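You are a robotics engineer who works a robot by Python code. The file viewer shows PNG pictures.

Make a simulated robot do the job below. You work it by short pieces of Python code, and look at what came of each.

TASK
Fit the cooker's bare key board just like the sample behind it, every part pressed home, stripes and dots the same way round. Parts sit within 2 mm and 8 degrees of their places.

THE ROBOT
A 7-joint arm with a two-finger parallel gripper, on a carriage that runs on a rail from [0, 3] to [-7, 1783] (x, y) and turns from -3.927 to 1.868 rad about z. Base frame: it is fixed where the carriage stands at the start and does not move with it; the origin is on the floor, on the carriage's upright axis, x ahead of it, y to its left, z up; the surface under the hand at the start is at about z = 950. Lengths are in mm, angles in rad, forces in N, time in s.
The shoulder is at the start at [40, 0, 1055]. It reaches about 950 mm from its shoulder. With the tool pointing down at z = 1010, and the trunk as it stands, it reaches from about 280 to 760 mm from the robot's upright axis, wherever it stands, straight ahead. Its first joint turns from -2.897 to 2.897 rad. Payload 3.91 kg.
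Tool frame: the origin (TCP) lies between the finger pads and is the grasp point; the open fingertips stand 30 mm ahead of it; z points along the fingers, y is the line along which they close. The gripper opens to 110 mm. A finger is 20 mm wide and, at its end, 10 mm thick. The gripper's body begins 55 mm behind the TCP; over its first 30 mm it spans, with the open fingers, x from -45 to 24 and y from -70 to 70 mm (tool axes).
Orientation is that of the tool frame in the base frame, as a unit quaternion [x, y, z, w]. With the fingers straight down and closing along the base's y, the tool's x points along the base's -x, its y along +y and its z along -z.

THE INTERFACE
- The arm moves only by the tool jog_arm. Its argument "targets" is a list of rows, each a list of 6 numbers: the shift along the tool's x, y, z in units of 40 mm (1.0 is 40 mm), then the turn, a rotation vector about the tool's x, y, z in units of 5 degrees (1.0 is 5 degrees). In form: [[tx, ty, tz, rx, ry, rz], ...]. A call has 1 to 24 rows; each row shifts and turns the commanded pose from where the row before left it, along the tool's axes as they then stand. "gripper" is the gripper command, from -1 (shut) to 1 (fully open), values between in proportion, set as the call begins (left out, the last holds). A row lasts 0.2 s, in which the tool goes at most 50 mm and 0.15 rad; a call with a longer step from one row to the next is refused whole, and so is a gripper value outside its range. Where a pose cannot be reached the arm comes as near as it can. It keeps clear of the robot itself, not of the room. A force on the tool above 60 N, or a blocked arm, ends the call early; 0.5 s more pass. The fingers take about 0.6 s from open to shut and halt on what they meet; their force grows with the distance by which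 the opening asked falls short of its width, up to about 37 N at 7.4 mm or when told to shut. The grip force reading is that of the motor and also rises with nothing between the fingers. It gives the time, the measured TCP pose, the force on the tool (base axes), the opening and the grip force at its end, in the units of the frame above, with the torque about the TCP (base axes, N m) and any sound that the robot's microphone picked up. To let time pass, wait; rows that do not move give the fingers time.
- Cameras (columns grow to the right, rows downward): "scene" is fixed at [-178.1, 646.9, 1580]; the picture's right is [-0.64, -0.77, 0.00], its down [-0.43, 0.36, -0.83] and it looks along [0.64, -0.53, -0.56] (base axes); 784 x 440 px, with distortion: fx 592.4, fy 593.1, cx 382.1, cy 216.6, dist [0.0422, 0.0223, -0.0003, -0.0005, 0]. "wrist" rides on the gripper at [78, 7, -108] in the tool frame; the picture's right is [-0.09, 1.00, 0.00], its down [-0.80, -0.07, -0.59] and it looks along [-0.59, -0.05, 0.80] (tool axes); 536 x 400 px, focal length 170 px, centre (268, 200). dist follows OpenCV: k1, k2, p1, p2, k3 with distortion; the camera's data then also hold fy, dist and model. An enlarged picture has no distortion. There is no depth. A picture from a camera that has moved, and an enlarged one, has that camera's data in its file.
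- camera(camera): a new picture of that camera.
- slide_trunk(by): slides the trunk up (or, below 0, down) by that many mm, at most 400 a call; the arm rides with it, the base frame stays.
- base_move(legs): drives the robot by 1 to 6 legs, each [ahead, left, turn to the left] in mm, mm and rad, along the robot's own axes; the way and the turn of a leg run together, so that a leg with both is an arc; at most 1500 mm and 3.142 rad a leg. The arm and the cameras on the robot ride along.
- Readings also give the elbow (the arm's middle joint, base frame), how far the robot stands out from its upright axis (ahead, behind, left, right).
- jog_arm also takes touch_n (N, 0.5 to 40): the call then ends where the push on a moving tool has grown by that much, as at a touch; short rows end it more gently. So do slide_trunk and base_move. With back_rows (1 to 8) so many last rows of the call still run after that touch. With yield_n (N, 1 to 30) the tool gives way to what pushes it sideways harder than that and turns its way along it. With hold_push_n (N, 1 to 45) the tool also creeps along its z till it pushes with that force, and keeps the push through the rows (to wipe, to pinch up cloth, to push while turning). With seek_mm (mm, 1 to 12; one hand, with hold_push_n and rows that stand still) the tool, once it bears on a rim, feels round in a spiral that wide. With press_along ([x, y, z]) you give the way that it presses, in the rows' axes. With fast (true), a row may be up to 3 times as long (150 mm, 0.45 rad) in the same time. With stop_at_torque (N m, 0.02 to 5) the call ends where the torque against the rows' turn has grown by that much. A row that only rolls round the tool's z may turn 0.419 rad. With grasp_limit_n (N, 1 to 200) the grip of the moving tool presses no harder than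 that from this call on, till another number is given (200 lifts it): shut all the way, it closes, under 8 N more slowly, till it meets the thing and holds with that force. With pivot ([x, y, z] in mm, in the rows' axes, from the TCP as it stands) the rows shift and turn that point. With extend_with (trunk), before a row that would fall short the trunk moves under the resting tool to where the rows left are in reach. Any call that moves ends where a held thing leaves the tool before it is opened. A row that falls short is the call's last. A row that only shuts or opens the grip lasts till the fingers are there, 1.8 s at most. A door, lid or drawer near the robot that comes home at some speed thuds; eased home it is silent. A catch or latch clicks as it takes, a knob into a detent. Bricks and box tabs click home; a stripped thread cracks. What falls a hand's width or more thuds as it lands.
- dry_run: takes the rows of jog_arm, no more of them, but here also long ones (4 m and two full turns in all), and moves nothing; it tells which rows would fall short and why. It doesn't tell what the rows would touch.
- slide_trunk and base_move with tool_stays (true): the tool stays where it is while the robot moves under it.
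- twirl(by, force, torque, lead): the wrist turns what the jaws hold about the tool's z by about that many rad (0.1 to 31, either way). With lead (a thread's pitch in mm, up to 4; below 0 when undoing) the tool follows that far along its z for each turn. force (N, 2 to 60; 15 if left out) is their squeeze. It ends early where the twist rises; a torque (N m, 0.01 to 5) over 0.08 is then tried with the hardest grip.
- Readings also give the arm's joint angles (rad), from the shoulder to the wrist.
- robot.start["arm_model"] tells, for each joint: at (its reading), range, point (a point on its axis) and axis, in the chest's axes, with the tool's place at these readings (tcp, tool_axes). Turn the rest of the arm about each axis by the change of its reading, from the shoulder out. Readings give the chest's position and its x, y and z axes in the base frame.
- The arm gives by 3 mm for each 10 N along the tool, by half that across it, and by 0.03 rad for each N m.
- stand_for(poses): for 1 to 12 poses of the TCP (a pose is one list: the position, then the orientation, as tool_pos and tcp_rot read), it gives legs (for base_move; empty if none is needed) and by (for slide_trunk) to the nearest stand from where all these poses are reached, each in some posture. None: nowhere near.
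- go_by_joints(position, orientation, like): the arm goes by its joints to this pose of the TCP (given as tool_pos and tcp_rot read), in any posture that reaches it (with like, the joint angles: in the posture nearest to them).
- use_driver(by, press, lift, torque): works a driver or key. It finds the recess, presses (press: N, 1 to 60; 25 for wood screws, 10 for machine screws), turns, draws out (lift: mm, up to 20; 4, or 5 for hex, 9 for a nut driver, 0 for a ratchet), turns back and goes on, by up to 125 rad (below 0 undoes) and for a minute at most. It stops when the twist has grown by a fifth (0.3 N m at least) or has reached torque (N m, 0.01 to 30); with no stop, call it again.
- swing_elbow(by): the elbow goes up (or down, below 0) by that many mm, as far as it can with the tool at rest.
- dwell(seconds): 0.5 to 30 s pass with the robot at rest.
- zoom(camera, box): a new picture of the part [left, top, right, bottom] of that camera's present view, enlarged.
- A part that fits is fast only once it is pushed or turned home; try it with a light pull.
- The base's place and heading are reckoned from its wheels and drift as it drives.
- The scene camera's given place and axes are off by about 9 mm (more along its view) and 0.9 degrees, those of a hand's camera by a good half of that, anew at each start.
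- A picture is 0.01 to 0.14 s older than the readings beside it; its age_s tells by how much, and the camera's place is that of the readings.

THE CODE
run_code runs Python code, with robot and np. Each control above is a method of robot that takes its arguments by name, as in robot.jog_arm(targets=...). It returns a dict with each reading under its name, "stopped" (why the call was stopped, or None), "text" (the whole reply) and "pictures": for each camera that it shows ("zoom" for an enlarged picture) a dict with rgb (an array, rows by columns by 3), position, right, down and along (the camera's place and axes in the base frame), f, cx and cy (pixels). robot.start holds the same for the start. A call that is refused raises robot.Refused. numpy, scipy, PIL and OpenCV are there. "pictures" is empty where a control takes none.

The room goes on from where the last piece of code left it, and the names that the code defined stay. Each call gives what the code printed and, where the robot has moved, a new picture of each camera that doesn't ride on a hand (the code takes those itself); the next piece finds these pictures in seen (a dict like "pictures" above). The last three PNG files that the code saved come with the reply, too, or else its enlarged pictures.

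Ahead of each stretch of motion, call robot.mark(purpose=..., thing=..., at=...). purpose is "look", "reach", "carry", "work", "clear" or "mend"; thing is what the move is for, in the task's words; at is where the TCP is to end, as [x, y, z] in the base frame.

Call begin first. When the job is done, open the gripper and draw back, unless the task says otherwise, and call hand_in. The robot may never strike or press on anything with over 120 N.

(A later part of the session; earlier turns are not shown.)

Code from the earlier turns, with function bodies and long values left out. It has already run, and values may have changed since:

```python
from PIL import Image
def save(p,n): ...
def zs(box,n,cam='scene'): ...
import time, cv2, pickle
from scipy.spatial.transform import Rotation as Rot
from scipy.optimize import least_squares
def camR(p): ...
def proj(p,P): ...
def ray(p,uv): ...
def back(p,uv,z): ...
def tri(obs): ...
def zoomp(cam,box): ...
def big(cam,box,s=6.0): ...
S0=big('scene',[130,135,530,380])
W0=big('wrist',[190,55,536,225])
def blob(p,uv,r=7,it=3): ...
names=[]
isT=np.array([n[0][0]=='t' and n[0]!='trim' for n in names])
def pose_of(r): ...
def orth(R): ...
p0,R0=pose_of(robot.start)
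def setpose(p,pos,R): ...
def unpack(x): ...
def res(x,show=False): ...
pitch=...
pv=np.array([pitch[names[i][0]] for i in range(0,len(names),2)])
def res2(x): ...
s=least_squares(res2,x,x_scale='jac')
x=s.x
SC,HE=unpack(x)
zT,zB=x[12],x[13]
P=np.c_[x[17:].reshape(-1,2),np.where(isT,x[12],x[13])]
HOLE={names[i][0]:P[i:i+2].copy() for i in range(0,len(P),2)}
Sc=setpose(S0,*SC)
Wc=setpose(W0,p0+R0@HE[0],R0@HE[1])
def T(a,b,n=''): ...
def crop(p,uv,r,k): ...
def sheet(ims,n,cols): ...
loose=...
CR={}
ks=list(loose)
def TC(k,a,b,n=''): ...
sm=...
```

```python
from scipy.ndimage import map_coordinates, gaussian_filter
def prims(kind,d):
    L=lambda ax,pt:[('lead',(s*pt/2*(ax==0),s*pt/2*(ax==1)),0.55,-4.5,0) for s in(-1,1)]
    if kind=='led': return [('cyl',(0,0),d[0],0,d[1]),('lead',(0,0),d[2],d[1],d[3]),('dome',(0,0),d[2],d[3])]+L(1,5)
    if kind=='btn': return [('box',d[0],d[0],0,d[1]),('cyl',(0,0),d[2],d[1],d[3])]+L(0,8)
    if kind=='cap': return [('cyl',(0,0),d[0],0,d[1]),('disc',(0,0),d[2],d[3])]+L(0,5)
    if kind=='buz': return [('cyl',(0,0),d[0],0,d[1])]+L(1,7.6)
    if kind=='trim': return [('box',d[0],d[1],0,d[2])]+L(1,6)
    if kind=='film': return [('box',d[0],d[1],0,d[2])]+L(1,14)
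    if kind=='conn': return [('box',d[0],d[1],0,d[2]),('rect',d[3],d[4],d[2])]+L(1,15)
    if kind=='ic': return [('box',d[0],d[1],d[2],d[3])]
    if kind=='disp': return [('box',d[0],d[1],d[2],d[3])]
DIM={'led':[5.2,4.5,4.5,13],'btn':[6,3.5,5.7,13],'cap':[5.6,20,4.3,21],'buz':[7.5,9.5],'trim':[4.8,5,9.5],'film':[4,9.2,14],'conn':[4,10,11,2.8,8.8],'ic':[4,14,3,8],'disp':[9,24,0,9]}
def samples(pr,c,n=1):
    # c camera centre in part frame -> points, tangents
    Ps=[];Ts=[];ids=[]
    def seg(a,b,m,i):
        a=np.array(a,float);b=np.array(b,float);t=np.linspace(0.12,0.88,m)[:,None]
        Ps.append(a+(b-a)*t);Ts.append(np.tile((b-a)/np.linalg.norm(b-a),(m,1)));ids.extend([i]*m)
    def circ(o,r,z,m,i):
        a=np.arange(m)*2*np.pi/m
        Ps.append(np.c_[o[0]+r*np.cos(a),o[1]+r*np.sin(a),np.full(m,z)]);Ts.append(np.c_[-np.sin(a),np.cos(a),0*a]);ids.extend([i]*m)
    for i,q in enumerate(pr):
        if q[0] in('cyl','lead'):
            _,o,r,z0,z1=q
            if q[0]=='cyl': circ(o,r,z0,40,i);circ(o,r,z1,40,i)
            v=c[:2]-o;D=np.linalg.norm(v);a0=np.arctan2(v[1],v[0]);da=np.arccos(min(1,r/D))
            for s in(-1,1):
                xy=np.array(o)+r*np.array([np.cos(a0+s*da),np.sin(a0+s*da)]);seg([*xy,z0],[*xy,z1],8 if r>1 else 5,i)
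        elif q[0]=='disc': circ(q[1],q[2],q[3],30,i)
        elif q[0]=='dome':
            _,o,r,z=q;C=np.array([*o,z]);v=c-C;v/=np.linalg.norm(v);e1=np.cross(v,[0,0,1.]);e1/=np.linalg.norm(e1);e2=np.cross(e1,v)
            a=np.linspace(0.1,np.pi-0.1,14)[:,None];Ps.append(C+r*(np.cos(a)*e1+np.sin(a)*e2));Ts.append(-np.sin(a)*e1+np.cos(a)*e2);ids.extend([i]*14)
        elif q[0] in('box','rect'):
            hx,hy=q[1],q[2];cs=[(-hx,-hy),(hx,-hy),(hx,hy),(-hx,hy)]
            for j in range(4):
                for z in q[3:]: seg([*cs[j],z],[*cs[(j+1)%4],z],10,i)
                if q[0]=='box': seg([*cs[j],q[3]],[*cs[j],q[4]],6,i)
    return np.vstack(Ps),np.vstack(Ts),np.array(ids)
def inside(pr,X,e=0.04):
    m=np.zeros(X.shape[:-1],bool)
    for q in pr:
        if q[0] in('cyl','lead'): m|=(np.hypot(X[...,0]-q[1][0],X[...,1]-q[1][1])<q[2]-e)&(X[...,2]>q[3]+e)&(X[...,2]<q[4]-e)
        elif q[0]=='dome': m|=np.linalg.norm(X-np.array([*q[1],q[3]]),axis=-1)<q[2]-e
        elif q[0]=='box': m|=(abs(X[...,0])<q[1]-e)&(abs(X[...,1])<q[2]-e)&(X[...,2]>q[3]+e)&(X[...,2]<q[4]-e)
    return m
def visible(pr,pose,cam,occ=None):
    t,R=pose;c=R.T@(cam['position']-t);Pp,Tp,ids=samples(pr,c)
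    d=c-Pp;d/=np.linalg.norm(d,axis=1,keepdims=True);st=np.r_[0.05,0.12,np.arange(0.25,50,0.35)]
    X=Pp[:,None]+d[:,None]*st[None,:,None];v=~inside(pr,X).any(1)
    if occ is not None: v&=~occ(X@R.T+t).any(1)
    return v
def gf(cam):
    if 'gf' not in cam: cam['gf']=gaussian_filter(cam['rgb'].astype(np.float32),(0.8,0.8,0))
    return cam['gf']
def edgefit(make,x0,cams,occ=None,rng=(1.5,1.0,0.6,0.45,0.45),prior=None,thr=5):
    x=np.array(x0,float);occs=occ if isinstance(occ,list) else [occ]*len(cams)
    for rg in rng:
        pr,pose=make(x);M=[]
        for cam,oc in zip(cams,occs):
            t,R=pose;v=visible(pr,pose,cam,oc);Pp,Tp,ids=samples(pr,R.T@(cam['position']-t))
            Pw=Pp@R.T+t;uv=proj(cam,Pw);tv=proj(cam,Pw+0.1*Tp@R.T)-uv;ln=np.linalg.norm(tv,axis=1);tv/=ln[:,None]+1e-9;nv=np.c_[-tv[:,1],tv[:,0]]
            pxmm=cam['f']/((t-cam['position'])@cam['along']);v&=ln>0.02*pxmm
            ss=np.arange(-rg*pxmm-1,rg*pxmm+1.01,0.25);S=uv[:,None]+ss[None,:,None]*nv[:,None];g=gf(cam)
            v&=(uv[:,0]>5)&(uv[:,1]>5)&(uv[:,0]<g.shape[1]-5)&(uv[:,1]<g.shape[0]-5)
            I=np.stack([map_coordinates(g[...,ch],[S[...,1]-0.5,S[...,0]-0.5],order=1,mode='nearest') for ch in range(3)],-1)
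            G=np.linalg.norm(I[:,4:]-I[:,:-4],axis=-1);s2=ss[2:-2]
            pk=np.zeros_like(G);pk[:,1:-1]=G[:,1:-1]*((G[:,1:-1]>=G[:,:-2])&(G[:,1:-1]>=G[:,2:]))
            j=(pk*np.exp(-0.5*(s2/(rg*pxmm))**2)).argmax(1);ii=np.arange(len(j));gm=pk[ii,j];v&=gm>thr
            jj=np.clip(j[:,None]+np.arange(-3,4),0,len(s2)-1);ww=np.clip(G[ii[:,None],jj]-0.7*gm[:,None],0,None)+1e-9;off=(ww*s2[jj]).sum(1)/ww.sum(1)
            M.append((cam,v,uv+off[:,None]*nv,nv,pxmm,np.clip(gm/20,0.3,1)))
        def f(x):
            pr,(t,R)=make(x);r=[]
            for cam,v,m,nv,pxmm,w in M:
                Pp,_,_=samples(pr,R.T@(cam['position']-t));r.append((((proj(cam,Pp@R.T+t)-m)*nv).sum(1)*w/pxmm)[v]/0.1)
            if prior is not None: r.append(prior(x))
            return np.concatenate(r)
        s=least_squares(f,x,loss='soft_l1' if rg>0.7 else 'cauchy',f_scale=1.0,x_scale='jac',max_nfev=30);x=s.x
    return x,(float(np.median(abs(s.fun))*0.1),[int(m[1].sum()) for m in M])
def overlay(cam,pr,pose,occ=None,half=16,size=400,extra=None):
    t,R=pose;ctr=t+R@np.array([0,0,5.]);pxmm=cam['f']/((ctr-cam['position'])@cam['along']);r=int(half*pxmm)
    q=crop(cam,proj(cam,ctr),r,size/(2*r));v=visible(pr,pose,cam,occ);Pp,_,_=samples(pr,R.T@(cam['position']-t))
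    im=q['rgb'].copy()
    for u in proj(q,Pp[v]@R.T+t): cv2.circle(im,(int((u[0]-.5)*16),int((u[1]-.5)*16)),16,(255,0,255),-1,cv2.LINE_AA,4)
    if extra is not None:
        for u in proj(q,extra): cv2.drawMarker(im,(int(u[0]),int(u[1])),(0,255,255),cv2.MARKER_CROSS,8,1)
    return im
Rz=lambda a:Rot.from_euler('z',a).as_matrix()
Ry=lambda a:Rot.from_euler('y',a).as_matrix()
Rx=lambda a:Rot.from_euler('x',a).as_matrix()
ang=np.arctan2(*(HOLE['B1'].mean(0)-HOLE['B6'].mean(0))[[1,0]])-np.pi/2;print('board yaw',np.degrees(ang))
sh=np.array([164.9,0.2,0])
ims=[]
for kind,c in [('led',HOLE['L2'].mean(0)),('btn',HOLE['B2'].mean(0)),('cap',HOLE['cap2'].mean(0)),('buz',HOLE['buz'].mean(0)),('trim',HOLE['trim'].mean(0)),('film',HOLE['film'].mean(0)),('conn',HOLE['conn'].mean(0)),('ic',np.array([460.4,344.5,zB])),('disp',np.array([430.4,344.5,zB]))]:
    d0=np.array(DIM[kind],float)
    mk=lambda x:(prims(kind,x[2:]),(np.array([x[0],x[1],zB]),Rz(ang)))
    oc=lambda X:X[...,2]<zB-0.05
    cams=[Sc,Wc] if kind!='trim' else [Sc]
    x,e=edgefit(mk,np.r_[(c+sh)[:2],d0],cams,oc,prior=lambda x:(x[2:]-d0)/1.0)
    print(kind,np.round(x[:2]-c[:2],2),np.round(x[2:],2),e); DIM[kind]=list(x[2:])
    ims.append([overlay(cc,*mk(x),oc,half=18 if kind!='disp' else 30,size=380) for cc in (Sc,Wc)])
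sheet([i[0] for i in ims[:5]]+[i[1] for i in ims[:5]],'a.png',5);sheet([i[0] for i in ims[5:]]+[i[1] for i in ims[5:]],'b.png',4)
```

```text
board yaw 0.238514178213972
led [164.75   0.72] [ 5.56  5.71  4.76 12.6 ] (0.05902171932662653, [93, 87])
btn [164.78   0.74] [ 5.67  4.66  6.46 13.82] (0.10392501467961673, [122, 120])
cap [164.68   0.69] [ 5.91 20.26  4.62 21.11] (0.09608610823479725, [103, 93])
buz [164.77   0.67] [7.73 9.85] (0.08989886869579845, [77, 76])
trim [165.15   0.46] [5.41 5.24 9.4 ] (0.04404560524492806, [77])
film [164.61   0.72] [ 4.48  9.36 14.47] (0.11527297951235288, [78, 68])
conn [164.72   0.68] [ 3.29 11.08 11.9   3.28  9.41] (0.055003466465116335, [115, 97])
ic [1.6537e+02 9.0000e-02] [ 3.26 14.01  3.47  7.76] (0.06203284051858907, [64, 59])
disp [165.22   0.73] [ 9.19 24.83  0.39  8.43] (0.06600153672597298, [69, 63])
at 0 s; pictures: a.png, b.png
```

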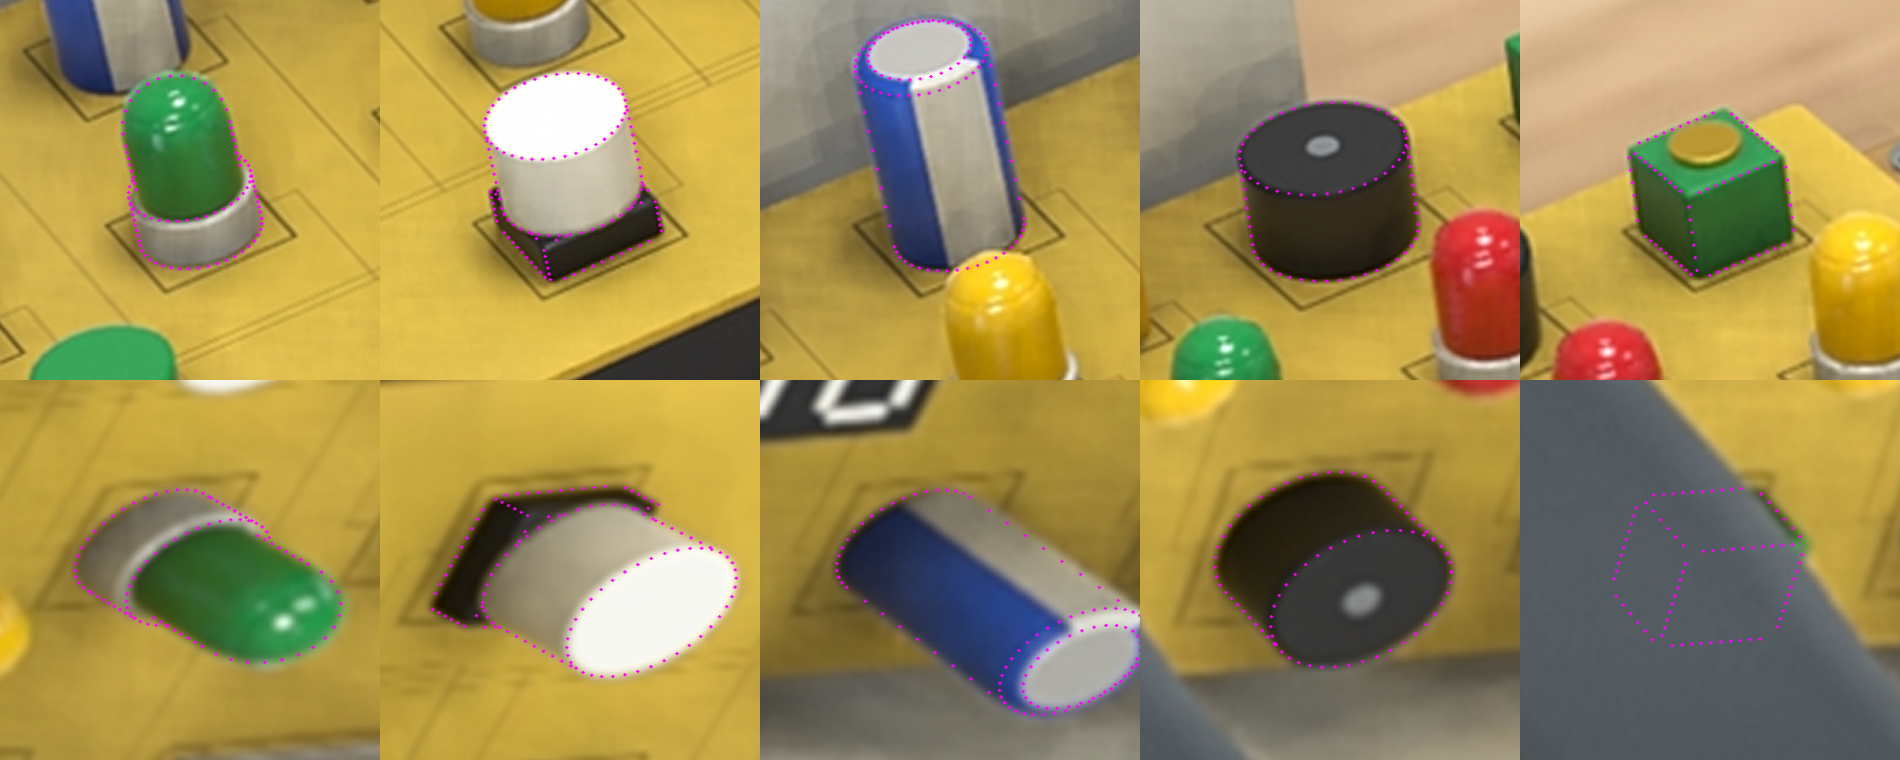

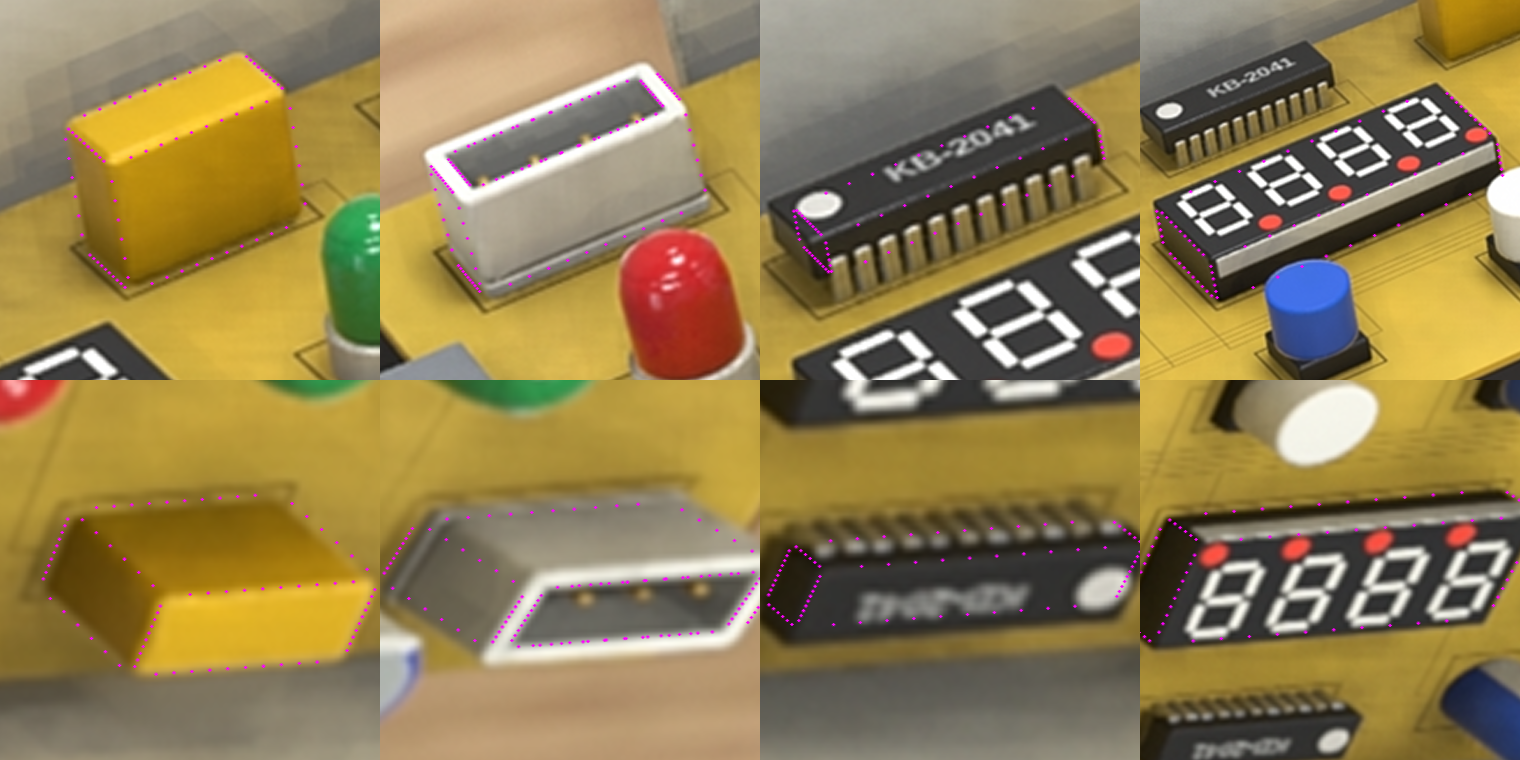

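```python
DIM.update({'conn':[4.7,11,11.9,3.3,9.5],'ic':[4.5,15.5,3.3,7.9],'disp':[10,25,0.3,9],'film':[4.5,10,14.5],'trim':[5,5,10],'btn':[6,4.6,6.45,13.8]})
def frame(zp,yp):
    z=np.array(zp,float);z/=np.linalg.norm(z);y=np.array(yp,float);y-=z*(y@z);y/=np.linalg.norm(y);return np.c_[np.cross(y,z),y,z]
def lyi(t1,t2,ax,lead_y=True):
    t1=np.array(t1);t2=np.array(t2);R=frame(ax,t1-t2)
    if not lead_y: R=R@Rz(np.pi/2)
    return (t1+t2)/2+6*R[:,2],R
bw=lambda k,uv,z=956.5:back(CR[k][1],np.array(uv)%400,z)
bs=lambda k,uv,z=956.5:back(CR[k][0],np.array(uv)%400,z)
PART={}
PART['redA']=['led',lyi([661,-151.1,956.8],[658.2,-155.6,955.6],[.85,-.53,0])]
PART['redB']=['led',lyi([461.2,-127.3,956.2],[458.5,-122.9,957.2],[-.85,-.52,0])]
PART['yelA']=['led',lyi([571.3,33,956.1],[570,28.3,957.1],[.975,-.21,0])]
PART['grnA']=['led',lyi([557.3,80,959.1],[556.8,79,954.1],[1,.03,0])]
PART['grnB']=['led',lyi([420.2,203.6,957.2],[415.6,202,956],[.33,-.94,0])]
a,b=bw('yelB',(73,693)),bw('yelB',(99,718));PART['yelB']=['led',lyi(a,b,bw('yelB',(305,508))-(a+b)/2)]
for k,a,b in [('capA',bw('capA',(141,663)),bw('capA',(261,541))),('capB',bs('capB',(611,289)),bw('capB',(484,768)))]:
    z=(b-a)/np.linalg.norm(b-a);PART[k]=['cap',(b-21*z,frame(z,np.cross(z,[0,0,1])))];print(k,a,b)
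PART['trim']=['trim',lyi([651,-48.8,955.9],[645.6,-45.6,956],[.52,.85,0])]
R=frame([-.65,.76,0],[0,0,1]);PART['rbtn']=['btn',(np.array([558.9,-145.6,957.3])-13.8*R[:,2],R)]
PART['buz']=['buz',(np.array([383.5,-146.8,960.6]),frame([0,0,-1],[7.4,-2.8,0]))]
a,b=back(Sc,(1075,476),955),back(Sc,(1119,480),955);PART['film']=['film',lyi(a,b,np.cross(a-b,[0,0,1])*np.sign(np.cross(a-b,[0,0,1])[0]))]
a,b=back(Wc,(721,797),964.5),back(Wc,(737,857),964.5);PART['ic']=['ic',(np.r_[((a+b)/2)[:2],956.6],frame([0,0,1],b-a))]
cs=back(Wc,np.array([(644,111),(806,65),(808,141),(652,184)]),965.5);PART['disp']=['disp',(np.r_[cs.mean(0)[:2],956.5],frame([0,0,1],cs[0]-cs[1]))];print(cs)
c=back(Wc,(966,266),972.4);PART['conn']=['conn',(np.r_[c[:2],zT],np.eye(3))]
for k,xy in {'ybtn':(481.8,-75.7),'gbtn':(481.5,-4.2),'wbtn1':(437.4,46.3),'bbtn':(397,63),'wbtn2':(396.8,99.3)}.items(): PART[k]=['btn',(np.r_[xy,zT],np.eye(3))]
zTab=950.5
def occ_env(X):
    x,y,z=X[...,0],X[...,1],X[...,2]
    return (z<zTab-0.3)|((x>374)&(x<545)&(y>-110)&(y<180)&(z<zT-0.1))|((x>373)&(x<485)&(y>204.5)&(y<485)&(z<zT-0.1))|((x>382)&(x<476)&(y>225)&(y<464)&(z<zB-0.1))|((x>409)&(x<449)&(y>213)&(y<228.5)&(z<977))
def fitpart(kind,pose,cams,occ=occ_env,sd=None,sp=3.,sr=(0.15,0.15,0.15),rng=(1.5,1.0,0.6,0.45,0.45),extra=None):
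    d0=np.array(DIM[kind],float);t0,R0_=pose;n=len(d0) if sd else 0
    mk=lambda x:(prims(kind,x[6:] if sd else d0),(t0+x[:3],R0_@Rot.from_rotvec(x[3:6]).as_matrix()))
    def pri(x):
        r=[x[:3]/sp,x[3:6]/np.array(sr)]
        if sd: r.append((x[6:]-d0)/sd)
        if extra: r.append(np.ravel(extra(mk(x)[1])))
        return np.concatenate(r)
    x,e=edgefit(mk,np.r_[np.zeros(6),d0[:n]],cams,occ,rng=rng,prior=pri)
    return mk(x)[0],mk(x)[1],x[6:],e
def desc(pose):
    t,R=pose;z=R[:,2]
    if abs(z[2])>0.7: return 'at %s yaw %.1f tilt %s'%(np.round(t,2),np.degrees(np.arctan2(-R[0,1],R[1,1])),np.round(np.degrees(z[:2]),1))
    return 'at %s top-azimuth %.1f pitch %.1f roll(y up) %.1f'%(np.round(t,2),np.degrees(np.arctan2(z[1],z[0])),np.degrees(np.arcsin(z[2])),np.degrees(np.arctan2(R[2,1],R[2,0])))
ims=[]
for k,(kind,pose) in PART.items():
    cams=[Sc,Wc] if k!='film' else [Sc]
    pr,po,d,e=fitpart(kind,pose,cams,sd=0.5,extra=(lambda p:[(p[0][2]-955)/0.1]) if k=='film' else None)
    print(k,desc(po),np.round(d,2),np.round(e[0],3));PART[k][1]=po
    ims.append([overlay(cc,pr,po,occ_env,half=17 if kind not in('disp','ic') else 28,size=300) for cc in (Sc,Wc)])
sheet([i[0] for i in ims[:7]]+[i[1] for i in ims[:7]]+[i[0] for i in ims[7:14]]+[i[1] for i in ims[7:14]],'a.png',7);sheet([i[0] for i in ims[14:]]+[i[1] for i in ims[14:]],'b.png',6)
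```

```text
capA [680.52836222 138.5838046  956.5       ] [662.25378034 150.9406495  956.5       ]
capB [346.62492499 161.997763   956.5       ] [363.72699043 149.95220964 956.5       ]
[[345.11976032  36.48819938 965.5       ]
 [338.72152982  84.98148965 965.5       ]
 [357.68242039  87.44462315 965.5       ]
 [364.14769987  39.11388557 965.5       ]]
redA at [ 664.94 -156.86  956.15] top-azimuth -33.4 pitch -0.2 roll(y up) 153.1 [ 5.34  5.21  4.36 12.12] 0.086
redB at [ 454.9  -128.33  956.48] top-azimuth -147.4 pitch -5.2 roll(y up) -168.8 [ 5.5   5.03  4.76 12.92] 0.052
yelA at [576.22  29.14 956.54] top-azimuth -14.2 pitch -3.4 roll(y up) -168.5 [ 5.37  5.44  4.72 12.7 ] 0.087
grnA at [562.62  79.56 956.43] top-azimuth -1.7 pitch -5.2 roll(y up) 100.4 [ 5.31  5.53  4.69 13.3 ] 0.078
Traceback (most recent call last):
  File "code14", line 49, in <module>
    pr,po,d,e=fitpart(kind,pose,cams,sd=0.5,extra=(lambda p:[(p[0][2]-955)/0.1]) if k=='film' else None)
              ~~~~~~~^^^^^^^^^^^^^^^^^^^^^^^^^^^^^^^^^^^^^^^^^^^^^^^^^^^^^^^^^^^^^^^^^^^^^^^^^^^^^^^^^^^
  File "code14", line 40, in fitpart
    x,e=edgefit(mk,np.r_[np.zeros(6),d0[:n]],cams,occ,rng=rng,prior=pri)
        ~~~~~~~^^^^^^^^^^^^^^^^^^^^^^^^^^^^^^^^^^^^^^^^^^^^^^^^^^^^^^^^^
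  File "code13", line 79, in edgefit
    s=least_squares(f,x,loss='soft_l1' if rg>0.7 else 'cauchy',f_scale=1.0,x_scale='jac',max_nfev=30);x=s.x
  File "code13", line 76, in f
    Pp,_,_=samples(pr,R.T@(cam['position']-t));r.append((((proj(cam,Pp@R.T+t)-m)*nv).sum(1)*w/pxmm)[v]/0.1)
                                                           ~~~~~~~~~~~~~~~~~~^~
ValueError: operands could not be broadcast together with shapes (140,2) (146,2)
at 0 s; pictures: none, as the robot has not moved
```

```python
def samples(pr,c,n=1):
    Ps=[];Ts=[];ids=[]
    def seg(a,b,m,i):
        a=np.array(a,float);b=np.array(b,float);t=np.linspace(0.12,0.88,m)[:,None]
        Ps.append(a+(b-a)*t);Ts.append(np.tile((b-a)/(np.linalg.norm(b-a)+1e-9),(m,1)));ids.extend([i]*m)
    def circ(o,r,z,m,i):
        a=np.arange(m)*2*np.pi/m
        Ps.append(np.c_[o[0]+r*np.cos(a),o[1]+r*np.sin(a),np.full(m,z)]);Ts.append(np.c_[-np.sin(a),np.cos(a),0*a]);ids.extend([i]*m)
    for i,q in enumerate(pr):
        if q[0] in('cyl','lead'):
            _,o,r,z0,z1=q
            if q[0]=='cyl': circ(o,r,z0,40,i);circ(o,r,z1,40,i)
            v=c[:2]-o;D=np.linalg.norm(v);a0=np.arctan2(v[1],v[0]);da=np.arccos(np.clip(r/D,-1,1))
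            for s in(-1,1):
                xy=np.array(o)+r*np.array([np.cos(a0+s*da),np.sin(a0+s*da)]);seg([*xy,z0],[*xy,z1],8,i)
        elif q[0]=='disc': circ(q[1],q[2],q[3],30,i)
        elif q[0]=='dome':
            _,o,r,z=q;C=np.array([*o,z]);v=c-C;v/=np.linalg.norm(v);e1=np.cross(v,[0,0,1.]);e1/=np.linalg.norm(e1);e2=np.cross(e1,v)
            a=np.linspace(0.1,np.pi-0.1,14)[:,None];Ps.append(C+r*(np.cos(a)*e1+np.sin(a)*e2));Ts.append(-np.sin(a)*e1+np.cos(a)*e2);ids.extend([i]*14)
        elif q[0] in('box','rect'):
            hx,hy=q[1],q[2];cs=[(-hx,-hy),(hx,-hy),(hx,hy),(-hx,hy)]
            for j in range(4):
                for z in q[3:]: seg([*cs[j],z],[*cs[(j+1)%4],z],10 if j%2==0 else 14,i)
                if q[0]=='box': seg([*cs[j],q[3]],[*cs[j],q[4]],6,i)
    return np.vstack(Ps),np.vstack(Ts),np.array(ids)
_ls=least_squares
def least_squares(f,x,**k):
    if k.get('max_nfev')==30:
        x=np.array(x,float)
        def jac(x):
            f0=f(x);J=np.empty((len(f0),len(x)))
            for i in range(len(x)):
                d=x.copy();d[i]+=1e-4;J[:,i]=(f(d)-f0)/1e-4
            return J
        k['jac']=jac;k['x_scale']=1.0
    return _ls(f,x,**k)
DIM['led']=[5.5,5.4,4.72,12.9]
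ims=[]
for k,(kind,pose) in PART.items():
    cams=[Sc,Wc] if k!='film' else [Sc]
    pr,po,d,e=fitpart(kind,pose,cams,sd=0.3,extra=(lambda p:[(p[0][2]-955)/0.1]) if k=='film' else None)
    print(k,desc(po),np.round(d,2),np.round(e[0],3));PART[k][1]=po
    ims.append([overlay(cc,pr,po,occ_env,half=17 if kind not in('disp','ic') else 28,size=300) for cc in (Sc,Wc)])
sheet([i[0] for i in ims[:7]]+[i[1] for i in ims[:7]]+[i[0] for i in ims[7:14]]+[i[1] for i in ims[7:14]],'a.png',7);sheet([i[0] for i in ims[14:]]+[i[1] for i in ims[14:]],'b.png',6)
```

```text
redA at [ 664.98 -156.89  956.11] top-azimuth -33.9 pitch 0.1 roll(y up) 152.9 [ 5.36  5.17  4.53 11.78] 0.083
redB at [ 454.89 -128.32  956.5 ] top-azimuth -147.4 pitch -5.3 roll(y up) -168.6 [ 5.5   5.04  4.76 12.93] 0.047
yelA at [576.2   29.16 956.57] top-azimuth -14.3 pitch -3.5 roll(y up) -167.7 [ 5.37  5.44  4.72 12.78] 0.094
grnA at [562.6   79.57 956.45] top-azimuth -1.8 pitch -5.3 roll(y up) 100.6 [ 5.31  5.54  4.69 13.32] 0.083
grnB at [419.66 197.27 956.35] top-azimuth -71.3 pitch -4.0 roll(y up) 164.5 [ 5.42  5.23  4.73 13.16] 0.048
yelB at [466.22 186.58 956.1 ] top-azimuth 132.4 pitch -2.8 roll(y up) 175.3 [ 5.6   5.21  4.81 12.82] 0.073
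capA at [679.78 138.78 956.94] top-azimuth 144.0 pitch -2.1 roll(y up) -20.8 [ 6.02 20.99  4.92 21.18] 0.132
capB at [346.41 162.16 956.56] top-azimuth -35.6 pitch -1.2 roll(y up) -1.4 [ 5.93 21.05  4.57 20.82] 0.088
trim at [651.98 -42.25 954.97] top-azimuth 59.8 pitch -0.9 roll(y up) 4.0 [ 6.05  4.97 10.01] 0.085
rbtn at [ 568.21 -157.3   956.92] top-azimuth 127.1 pitch -1.2 roll(y up) 89.5 [ 5.82  3.81  6.28 13.46] 0.086
buz at [ 383.79 -147.14  960.2 ] yaw -107.4 tilt [ 1.  -1.4] [7.9 9.6] 0.065
film at [610.77 166.97 955.  ] top-azimuth -46.3 pitch -3.7 roll(y up) 178.8 [ 3.88  9.22 16.74] 0.058
ic at [618.64  77.9  956.4 ] yaw -74.1 tilt [-0.3 -0.6] [ 4.31 15.63  3.46  7.73] 0.061
disp at [351.48  61.93 956.52] yaw -172.5 tilt [-0.3  0.3] [ 9.88 24.63  0.47  8.83] 0.049
conn at [396.48 139.97 960.59] yaw 0.4 tilt [ 0.7 -0.2] [ 3.4  10.26 11.71  3.41 10.25] 0.032
ybtn at [481.84 -75.81 960.58] yaw -0.9 tilt [-0.5  0.3] [ 5.76  4.48  6.39 13.71] 0.061
gbtn at [481.54  -4.32 960.56] yaw 0.1 tilt [0.3 0.4] [ 5.79  4.06  6.33 13.55] 0.057
wbtn1 at [437.41  46.58 960.56] yaw 1.1 tilt [-0.4  0.5] [ 5.75  4.51  6.44 13.71] 0.048
bbtn at [396.86  63.34 960.74] yaw -0.9 tilt [-0.5  1.1] [ 5.8   4.04  6.24 13.71] 0.09
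wbtn2 at [396.84  99.71 960.54] yaw -0.1 tilt [-0.3  0.5] [ 5.76  4.54  6.44 13.71] 0.06
at 0 s; pictures: b.png
```

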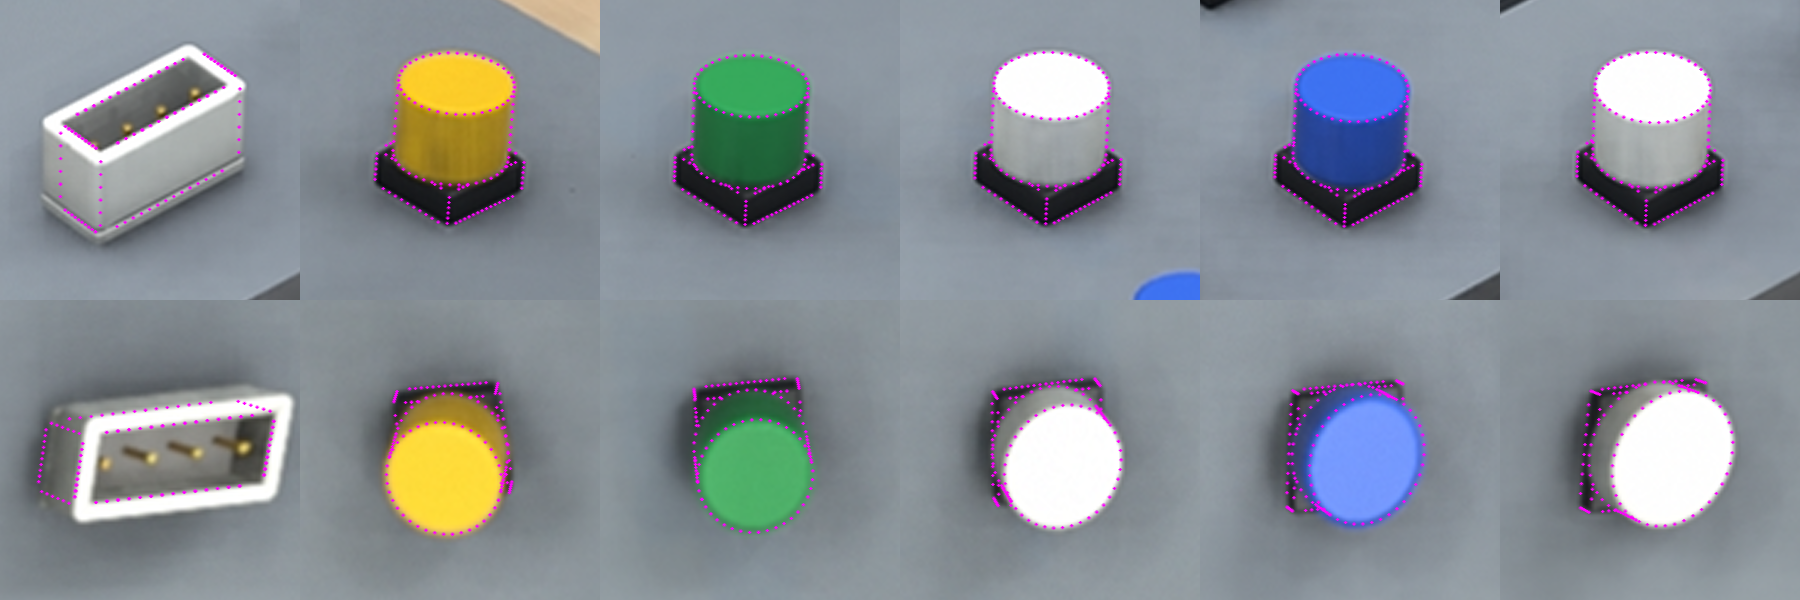

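View /workdir/runs/start0/a.png

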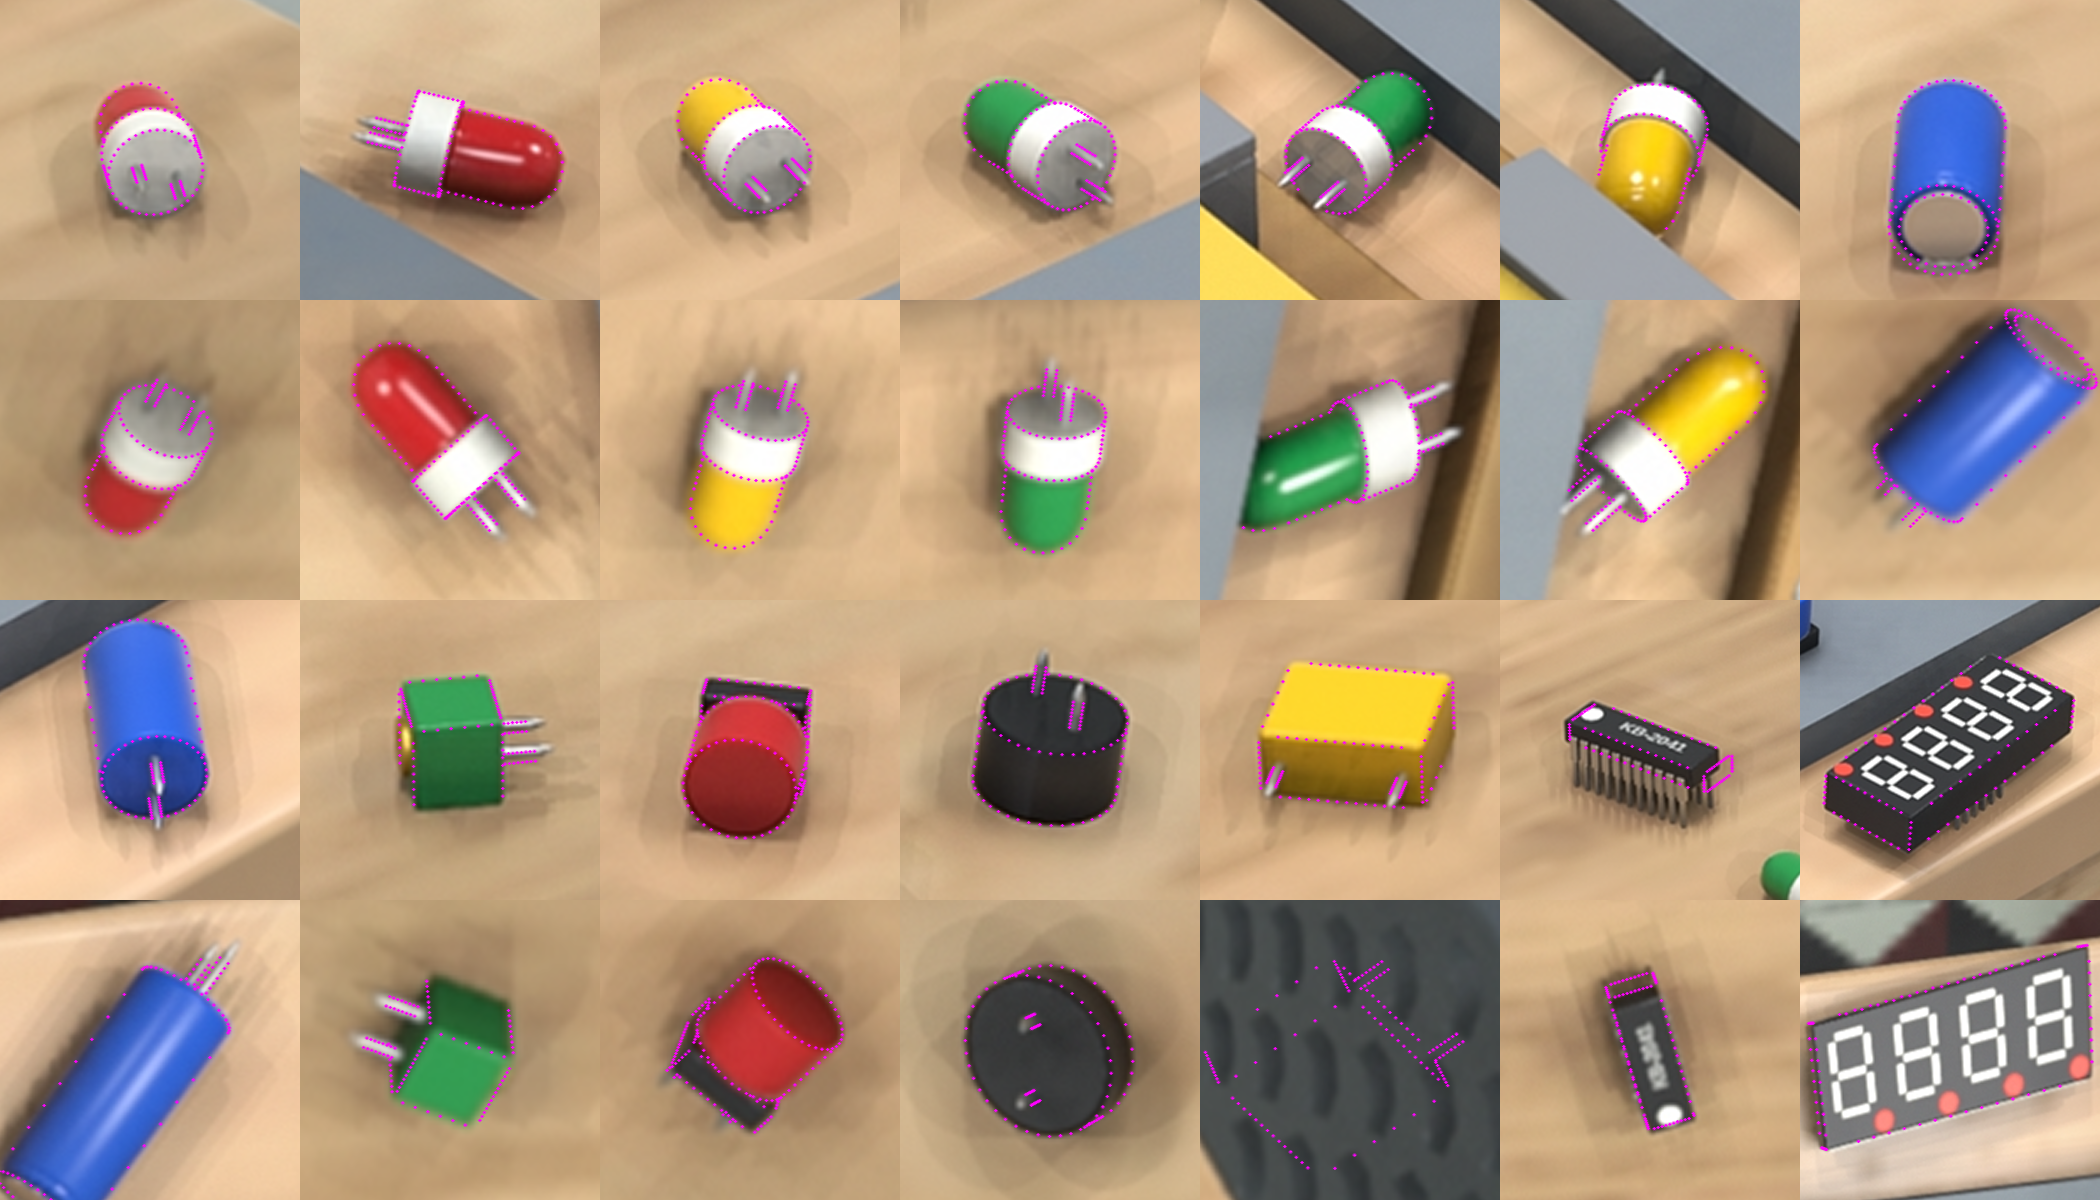

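```python
def ortho(p,z,x0,x1,y0,y1,res=4,grid=10):
    # rows: x from x1 (top) down to x0 ; cols: y from y1 (left) to y0
    xs=x1-(np.arange(int((x1-x0)*res))+.5)/res;ys=y1-(np.arange(int((y1-y0)*res))+.5)/res
    X,Y=np.meshgrid(xs,ys,indexing='ij');uv=proj(p,np.stack([X,Y,np.full_like(X,z)],-1)).astype(np.float32)-0.5
    im=cv2.remap(p['rgb'],uv[...,0],uv[...,1],cv2.INTER_CUBIC)
    if grid:
        for x in np.arange(np.ceil(x0/grid)*grid,x1,grid):
            for y in np.arange(np.ceil(y0/grid)*grid,y1,grid): cv2.drawMarker(im,(int((y1-y)*res),int((x1-x)*res)),(255,0,255),cv2.MARKER_CROSS,5,1)
            cv2.putText(im,'%d'%x,(0,int((x1-x)*res)+4),0,0.4,(0,0,255),1)
        for y in np.arange(np.ceil(y0/grid)*grid,y1,grid): cv2.putText(im,'%d'%y,(int((y1-y)*res)-12,10),0,0.4,(0,0,255),1)
    return im
sheet([ortho(Sc,zT,320,550,140,250,5),ortho(Wc,zT,320,550,140,250,5),ortho(Wc,zTab,320,550,140,250,5)],'a.png',3)
g=setpose(zoomp('scene',[400,0,560,100]),*SC);im=g['rgb'].copy()
def drawbox(im,cam,p,R,lo,hi,col=(255,0,255)):
    C=np.array([[a,b,c] for a in(lo[0],hi[0]) for b in(lo[1],hi[1]) for c in(lo[2],hi[2])],float);uv=proj(cam,C@R.T+p)
    for i in range(8):
        for j in(1,2,4):
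            if not i&j: cv2.line(im,tuple(uv[i].astype(int).tolist()),tuple(uv[i|j].astype(int).tolist()),col,1,cv2.LINE_AA)
drawbox(im,g,p0,R0,(-24,-55,-75),(24,55,-55));drawbox(im,g,p0,R0,(-10,55,10),(10,65,30),(0,255,0));drawbox(im,g,p0,R0,(-10,-65,10),(10,-55,30),(0,255,0))
Image.fromarray(im).save('b.png')
print('front edge',back(Wc,[(20,162),(600,92),(1200,14)],zTab).round(1),back(Sc,[(705,1483),(2400,520)],zTab).round(1))
print('right edge',back(Sc,[(1720,2),(2410,358)],zTab).round(1),'back edge',back(Sc,[(5,560),(1500,2)],zTab).round(1))
```

```text
front edge [[ 338.7 -165.7  950.5]
 [ 339.1   24.5  950.5]
 [ 338.   207.   950.5]] [[ 338.2  455.5  950.5]
 [ 340.2 -126.9  950.5]]
right edge [[ 732.9 -201.8  950.5]
 [ 397.8 -202.9  950.5]] back edge [[ 785.3  445.9  950.5]
 [ 787.  -136.3  950.5]]
at 0 s; pictures: a.png, b.png
```

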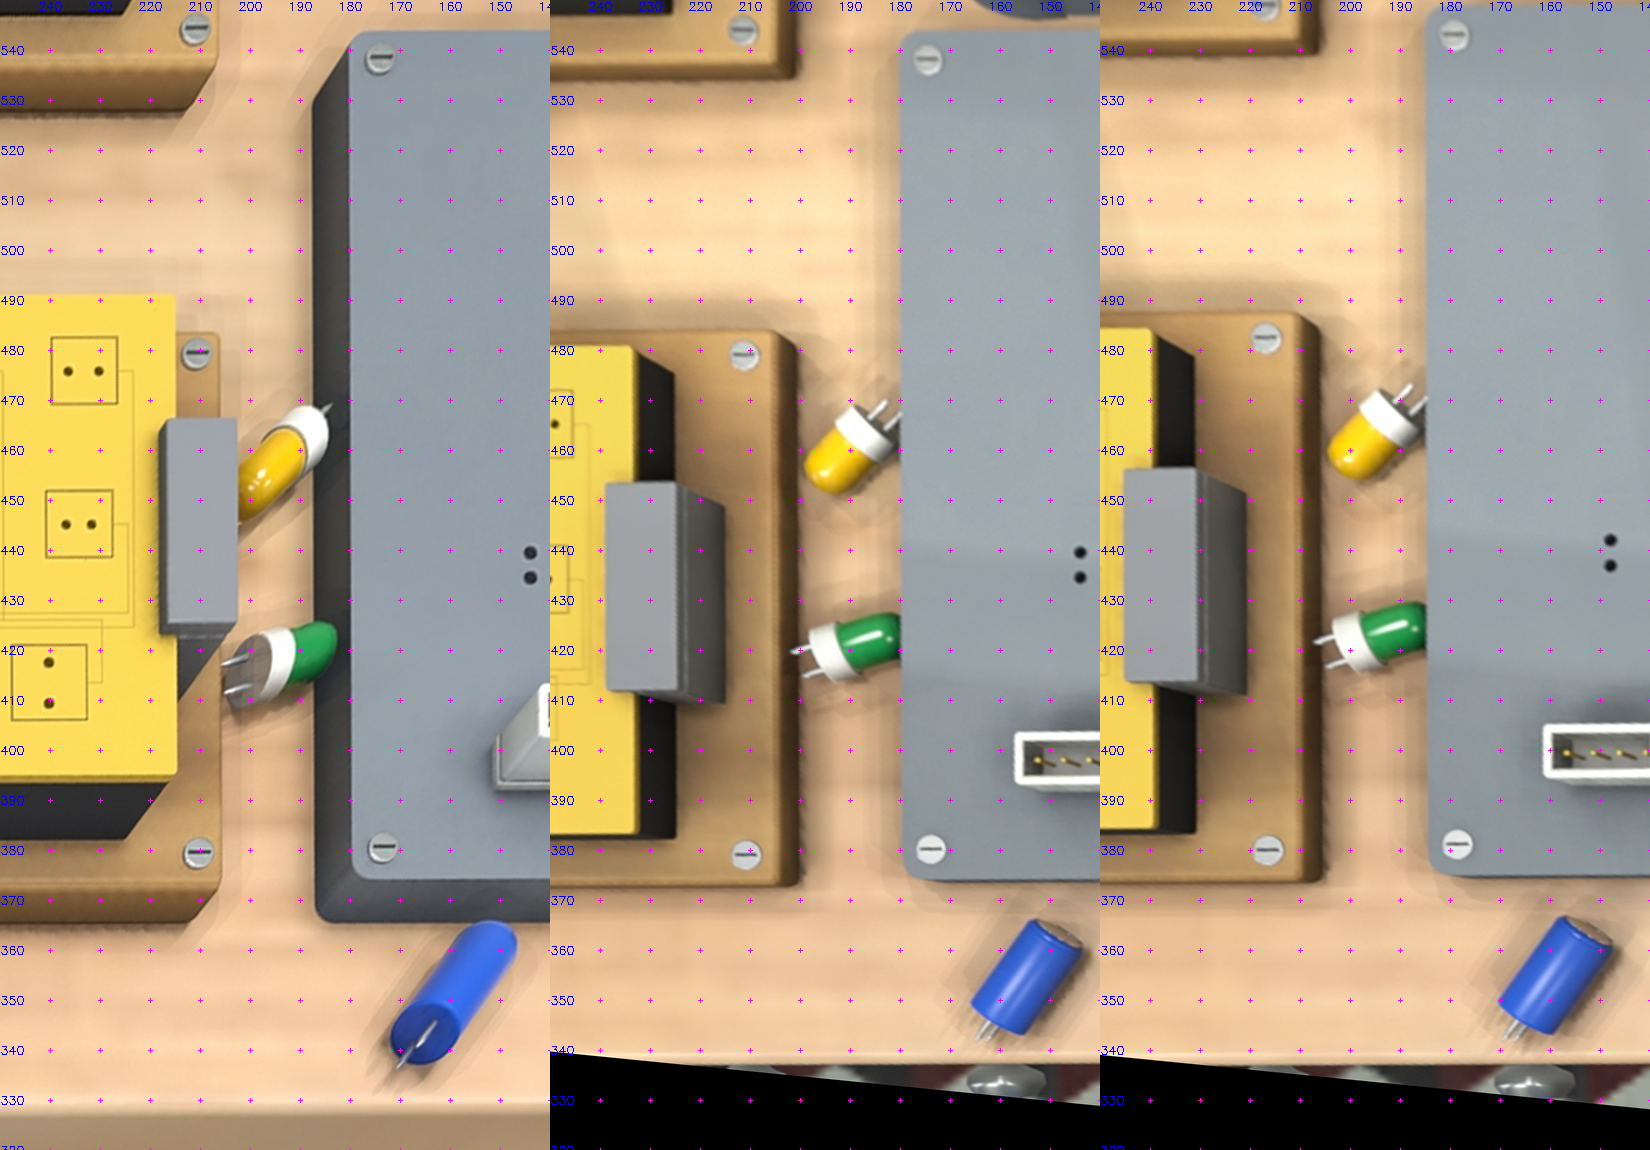

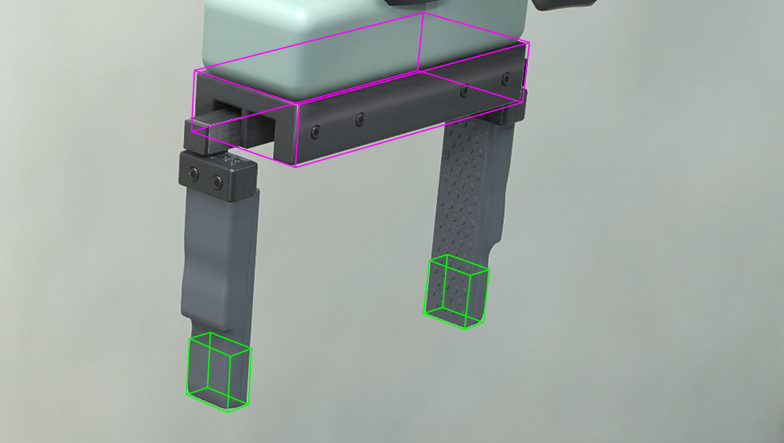

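```python
from scipy.spatial.transform import Slerp
RD=np.diag([-1.,1,-1])
def rv(R): return Rot.from_matrix(R).as_rotvec()
def RV(v): return Rot.from_rotvec(v).as_matrix()
def gcmd(w): return float(np.clip(w/55-1,-1,1))
def path(start,wps,v=45,w=0.135,blend=0.6,ease=True,n=None):
    K=[start]+list(wps);c=[0]
    for a,b in zip(K[:-1],K[1:]): c.append(c[-1]+max(np.linalg.norm(b[0]-a[0])/v,np.linalg.norm(rv(a[1].T@b[1]))/w,1e-4))
    c=np.array(c);L=c[-1];sl=Slerp(c,Rot.from_matrix([k[1] for k in K]));Pk=np.array([k[0] for k in K])
    def at(s):
        h=min(blend,s,L-s);ss=np.clip(s+np.linspace(-h,h,9),0,L)
        return np.array([np.interp(ss,c,Pk[:,i]).mean() for i in range(3)]),sl(ss).mean().as_matrix()
    N=n or max(1,int(np.ceil(L+(1.2 if ease and L>0.6 else 0))))
    while True:
        wt=np.ones(N)
        if ease and N>=3: wt[0]=0.5;wt[-1]=0.35;wt[-2]=min(wt[-2],0.8) if N>=5 else wt[-2]
        if n or (wt*L/wt.sum()).max()<=1.08: break
        N+=1
    return [at(min(s,L)) for s in np.cumsum(wt)*L/wt.sum()]
def torows(start,poses):
    rows=[];a=start
    for b in poses: rows.append([*(a[1].T@(b[0]-a[0])/40),*(rv(a[1].T@b[1])/np.radians(5))]);a=b
    return [[float(u) for u in r] for r in rows]
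class St: pass
ST=St();ST.r=robot.start;ST.pose=(p0.copy(),R0.copy());ST.off=(np.zeros(3),np.eye(3));ST.log=[]
def upd(r,say=True):
    ST.r=r;p,R=pose_of(r);ST.pose=(p+ST.off[0],ST.off[1]@R);ST.log.append({k:v for k,v in r.items() if k!='pictures'})
    if say: print('t %.1f pos'%r['clock'],np.round(ST.pose[0],1),'F',r['ft_force'],'T',r['torque'],'w',r['gripper_width'],'gf',r['finger_force'],'stop',r['stopped'],{k:v for k,v in r.items() if k not in robot.start})
    return r
def go(wps,grip=None,v=45,w=0.135,blend=0.6,ease=True,n=None,pre=0,post=0,**kw):
    st=ST.pose;rows=[[0.]*6]*pre+torows(st,path(st,wps,v,w,blend,ease,n))+[[0.]*6]*post
    if grip is not None: kw['gripper']=gcmd(grip)
    for i in range(0,len(rows),24):
        r=upd(robot.jog_arm(targets=rows[i:i+24],**kw))
        if r['stopped']: break
    return r
def mark(purpose,thing,p): robot.mark(purpose=purpose,thing=thing,at=[round(float(u),1) for u in p])
tg=np.array([396.5,140,zT+4+30+45])
mark('reach','white connector',tg-[0,0,45])
r=go([(tg+[0,-10,40],RD),(tg,RD)],grip=36)
print(r['text']);print({k:v for k,v in r['pictures']['wrist'].items() if k!='rgb'} if 'wrist' in r['pictures'] else r['pictures'].keys())
w=robot.camera(camera='wrist')['pictures']['wrist'];save(w,'a.png')
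g=setpose(zoomp('scene',[280,0,480,240]),*SC);save(g,'b.png')
```

```text
t 2.1 pos [ 394.   136.9 1038.4] F [-0.6, -0.4, -0.6] T [0.0, 0.01, 0.01] w 36.0 gf 0.1 stop None {"joints allow a turn about the tool's z of": [2.618, -3.491]}
clock: 2.1
tool_pos: [394.0, 136.9, 1038.4]
tcp_rot: [0.0, 1.0, -0.001, 0.0]
ft_force: [-0.6, -0.4, -0.6]
torque: [0.0, 0.01, 0.01]
gripper_width: 36.0
finger_force: 0.1
joint angles: [-0.101, 0.093, 0.283, 2.128, -0.033, 0.927, 0.401]
elbow: [109.9, 15.7, 1433.1]
joints allow a turn about the tool's z of: [2.618, -3.491]
trunk travel left (down, up): [-500.0, 90.0]
robot x, y, heading: [-0.8, -1.3, 0.001]
stands out: [452.0, 209.0, 1994.0, 209.0]
chest position: [1.1, 0.2, 1055.8]
chest axes: [[1.0, 0.0, 0.0], [0.0, 1.0, 0.0], [0.0, 0.0, 1.0]]
dict_keys([])
at 2 s; pictures: scene, a.png, b.png
```

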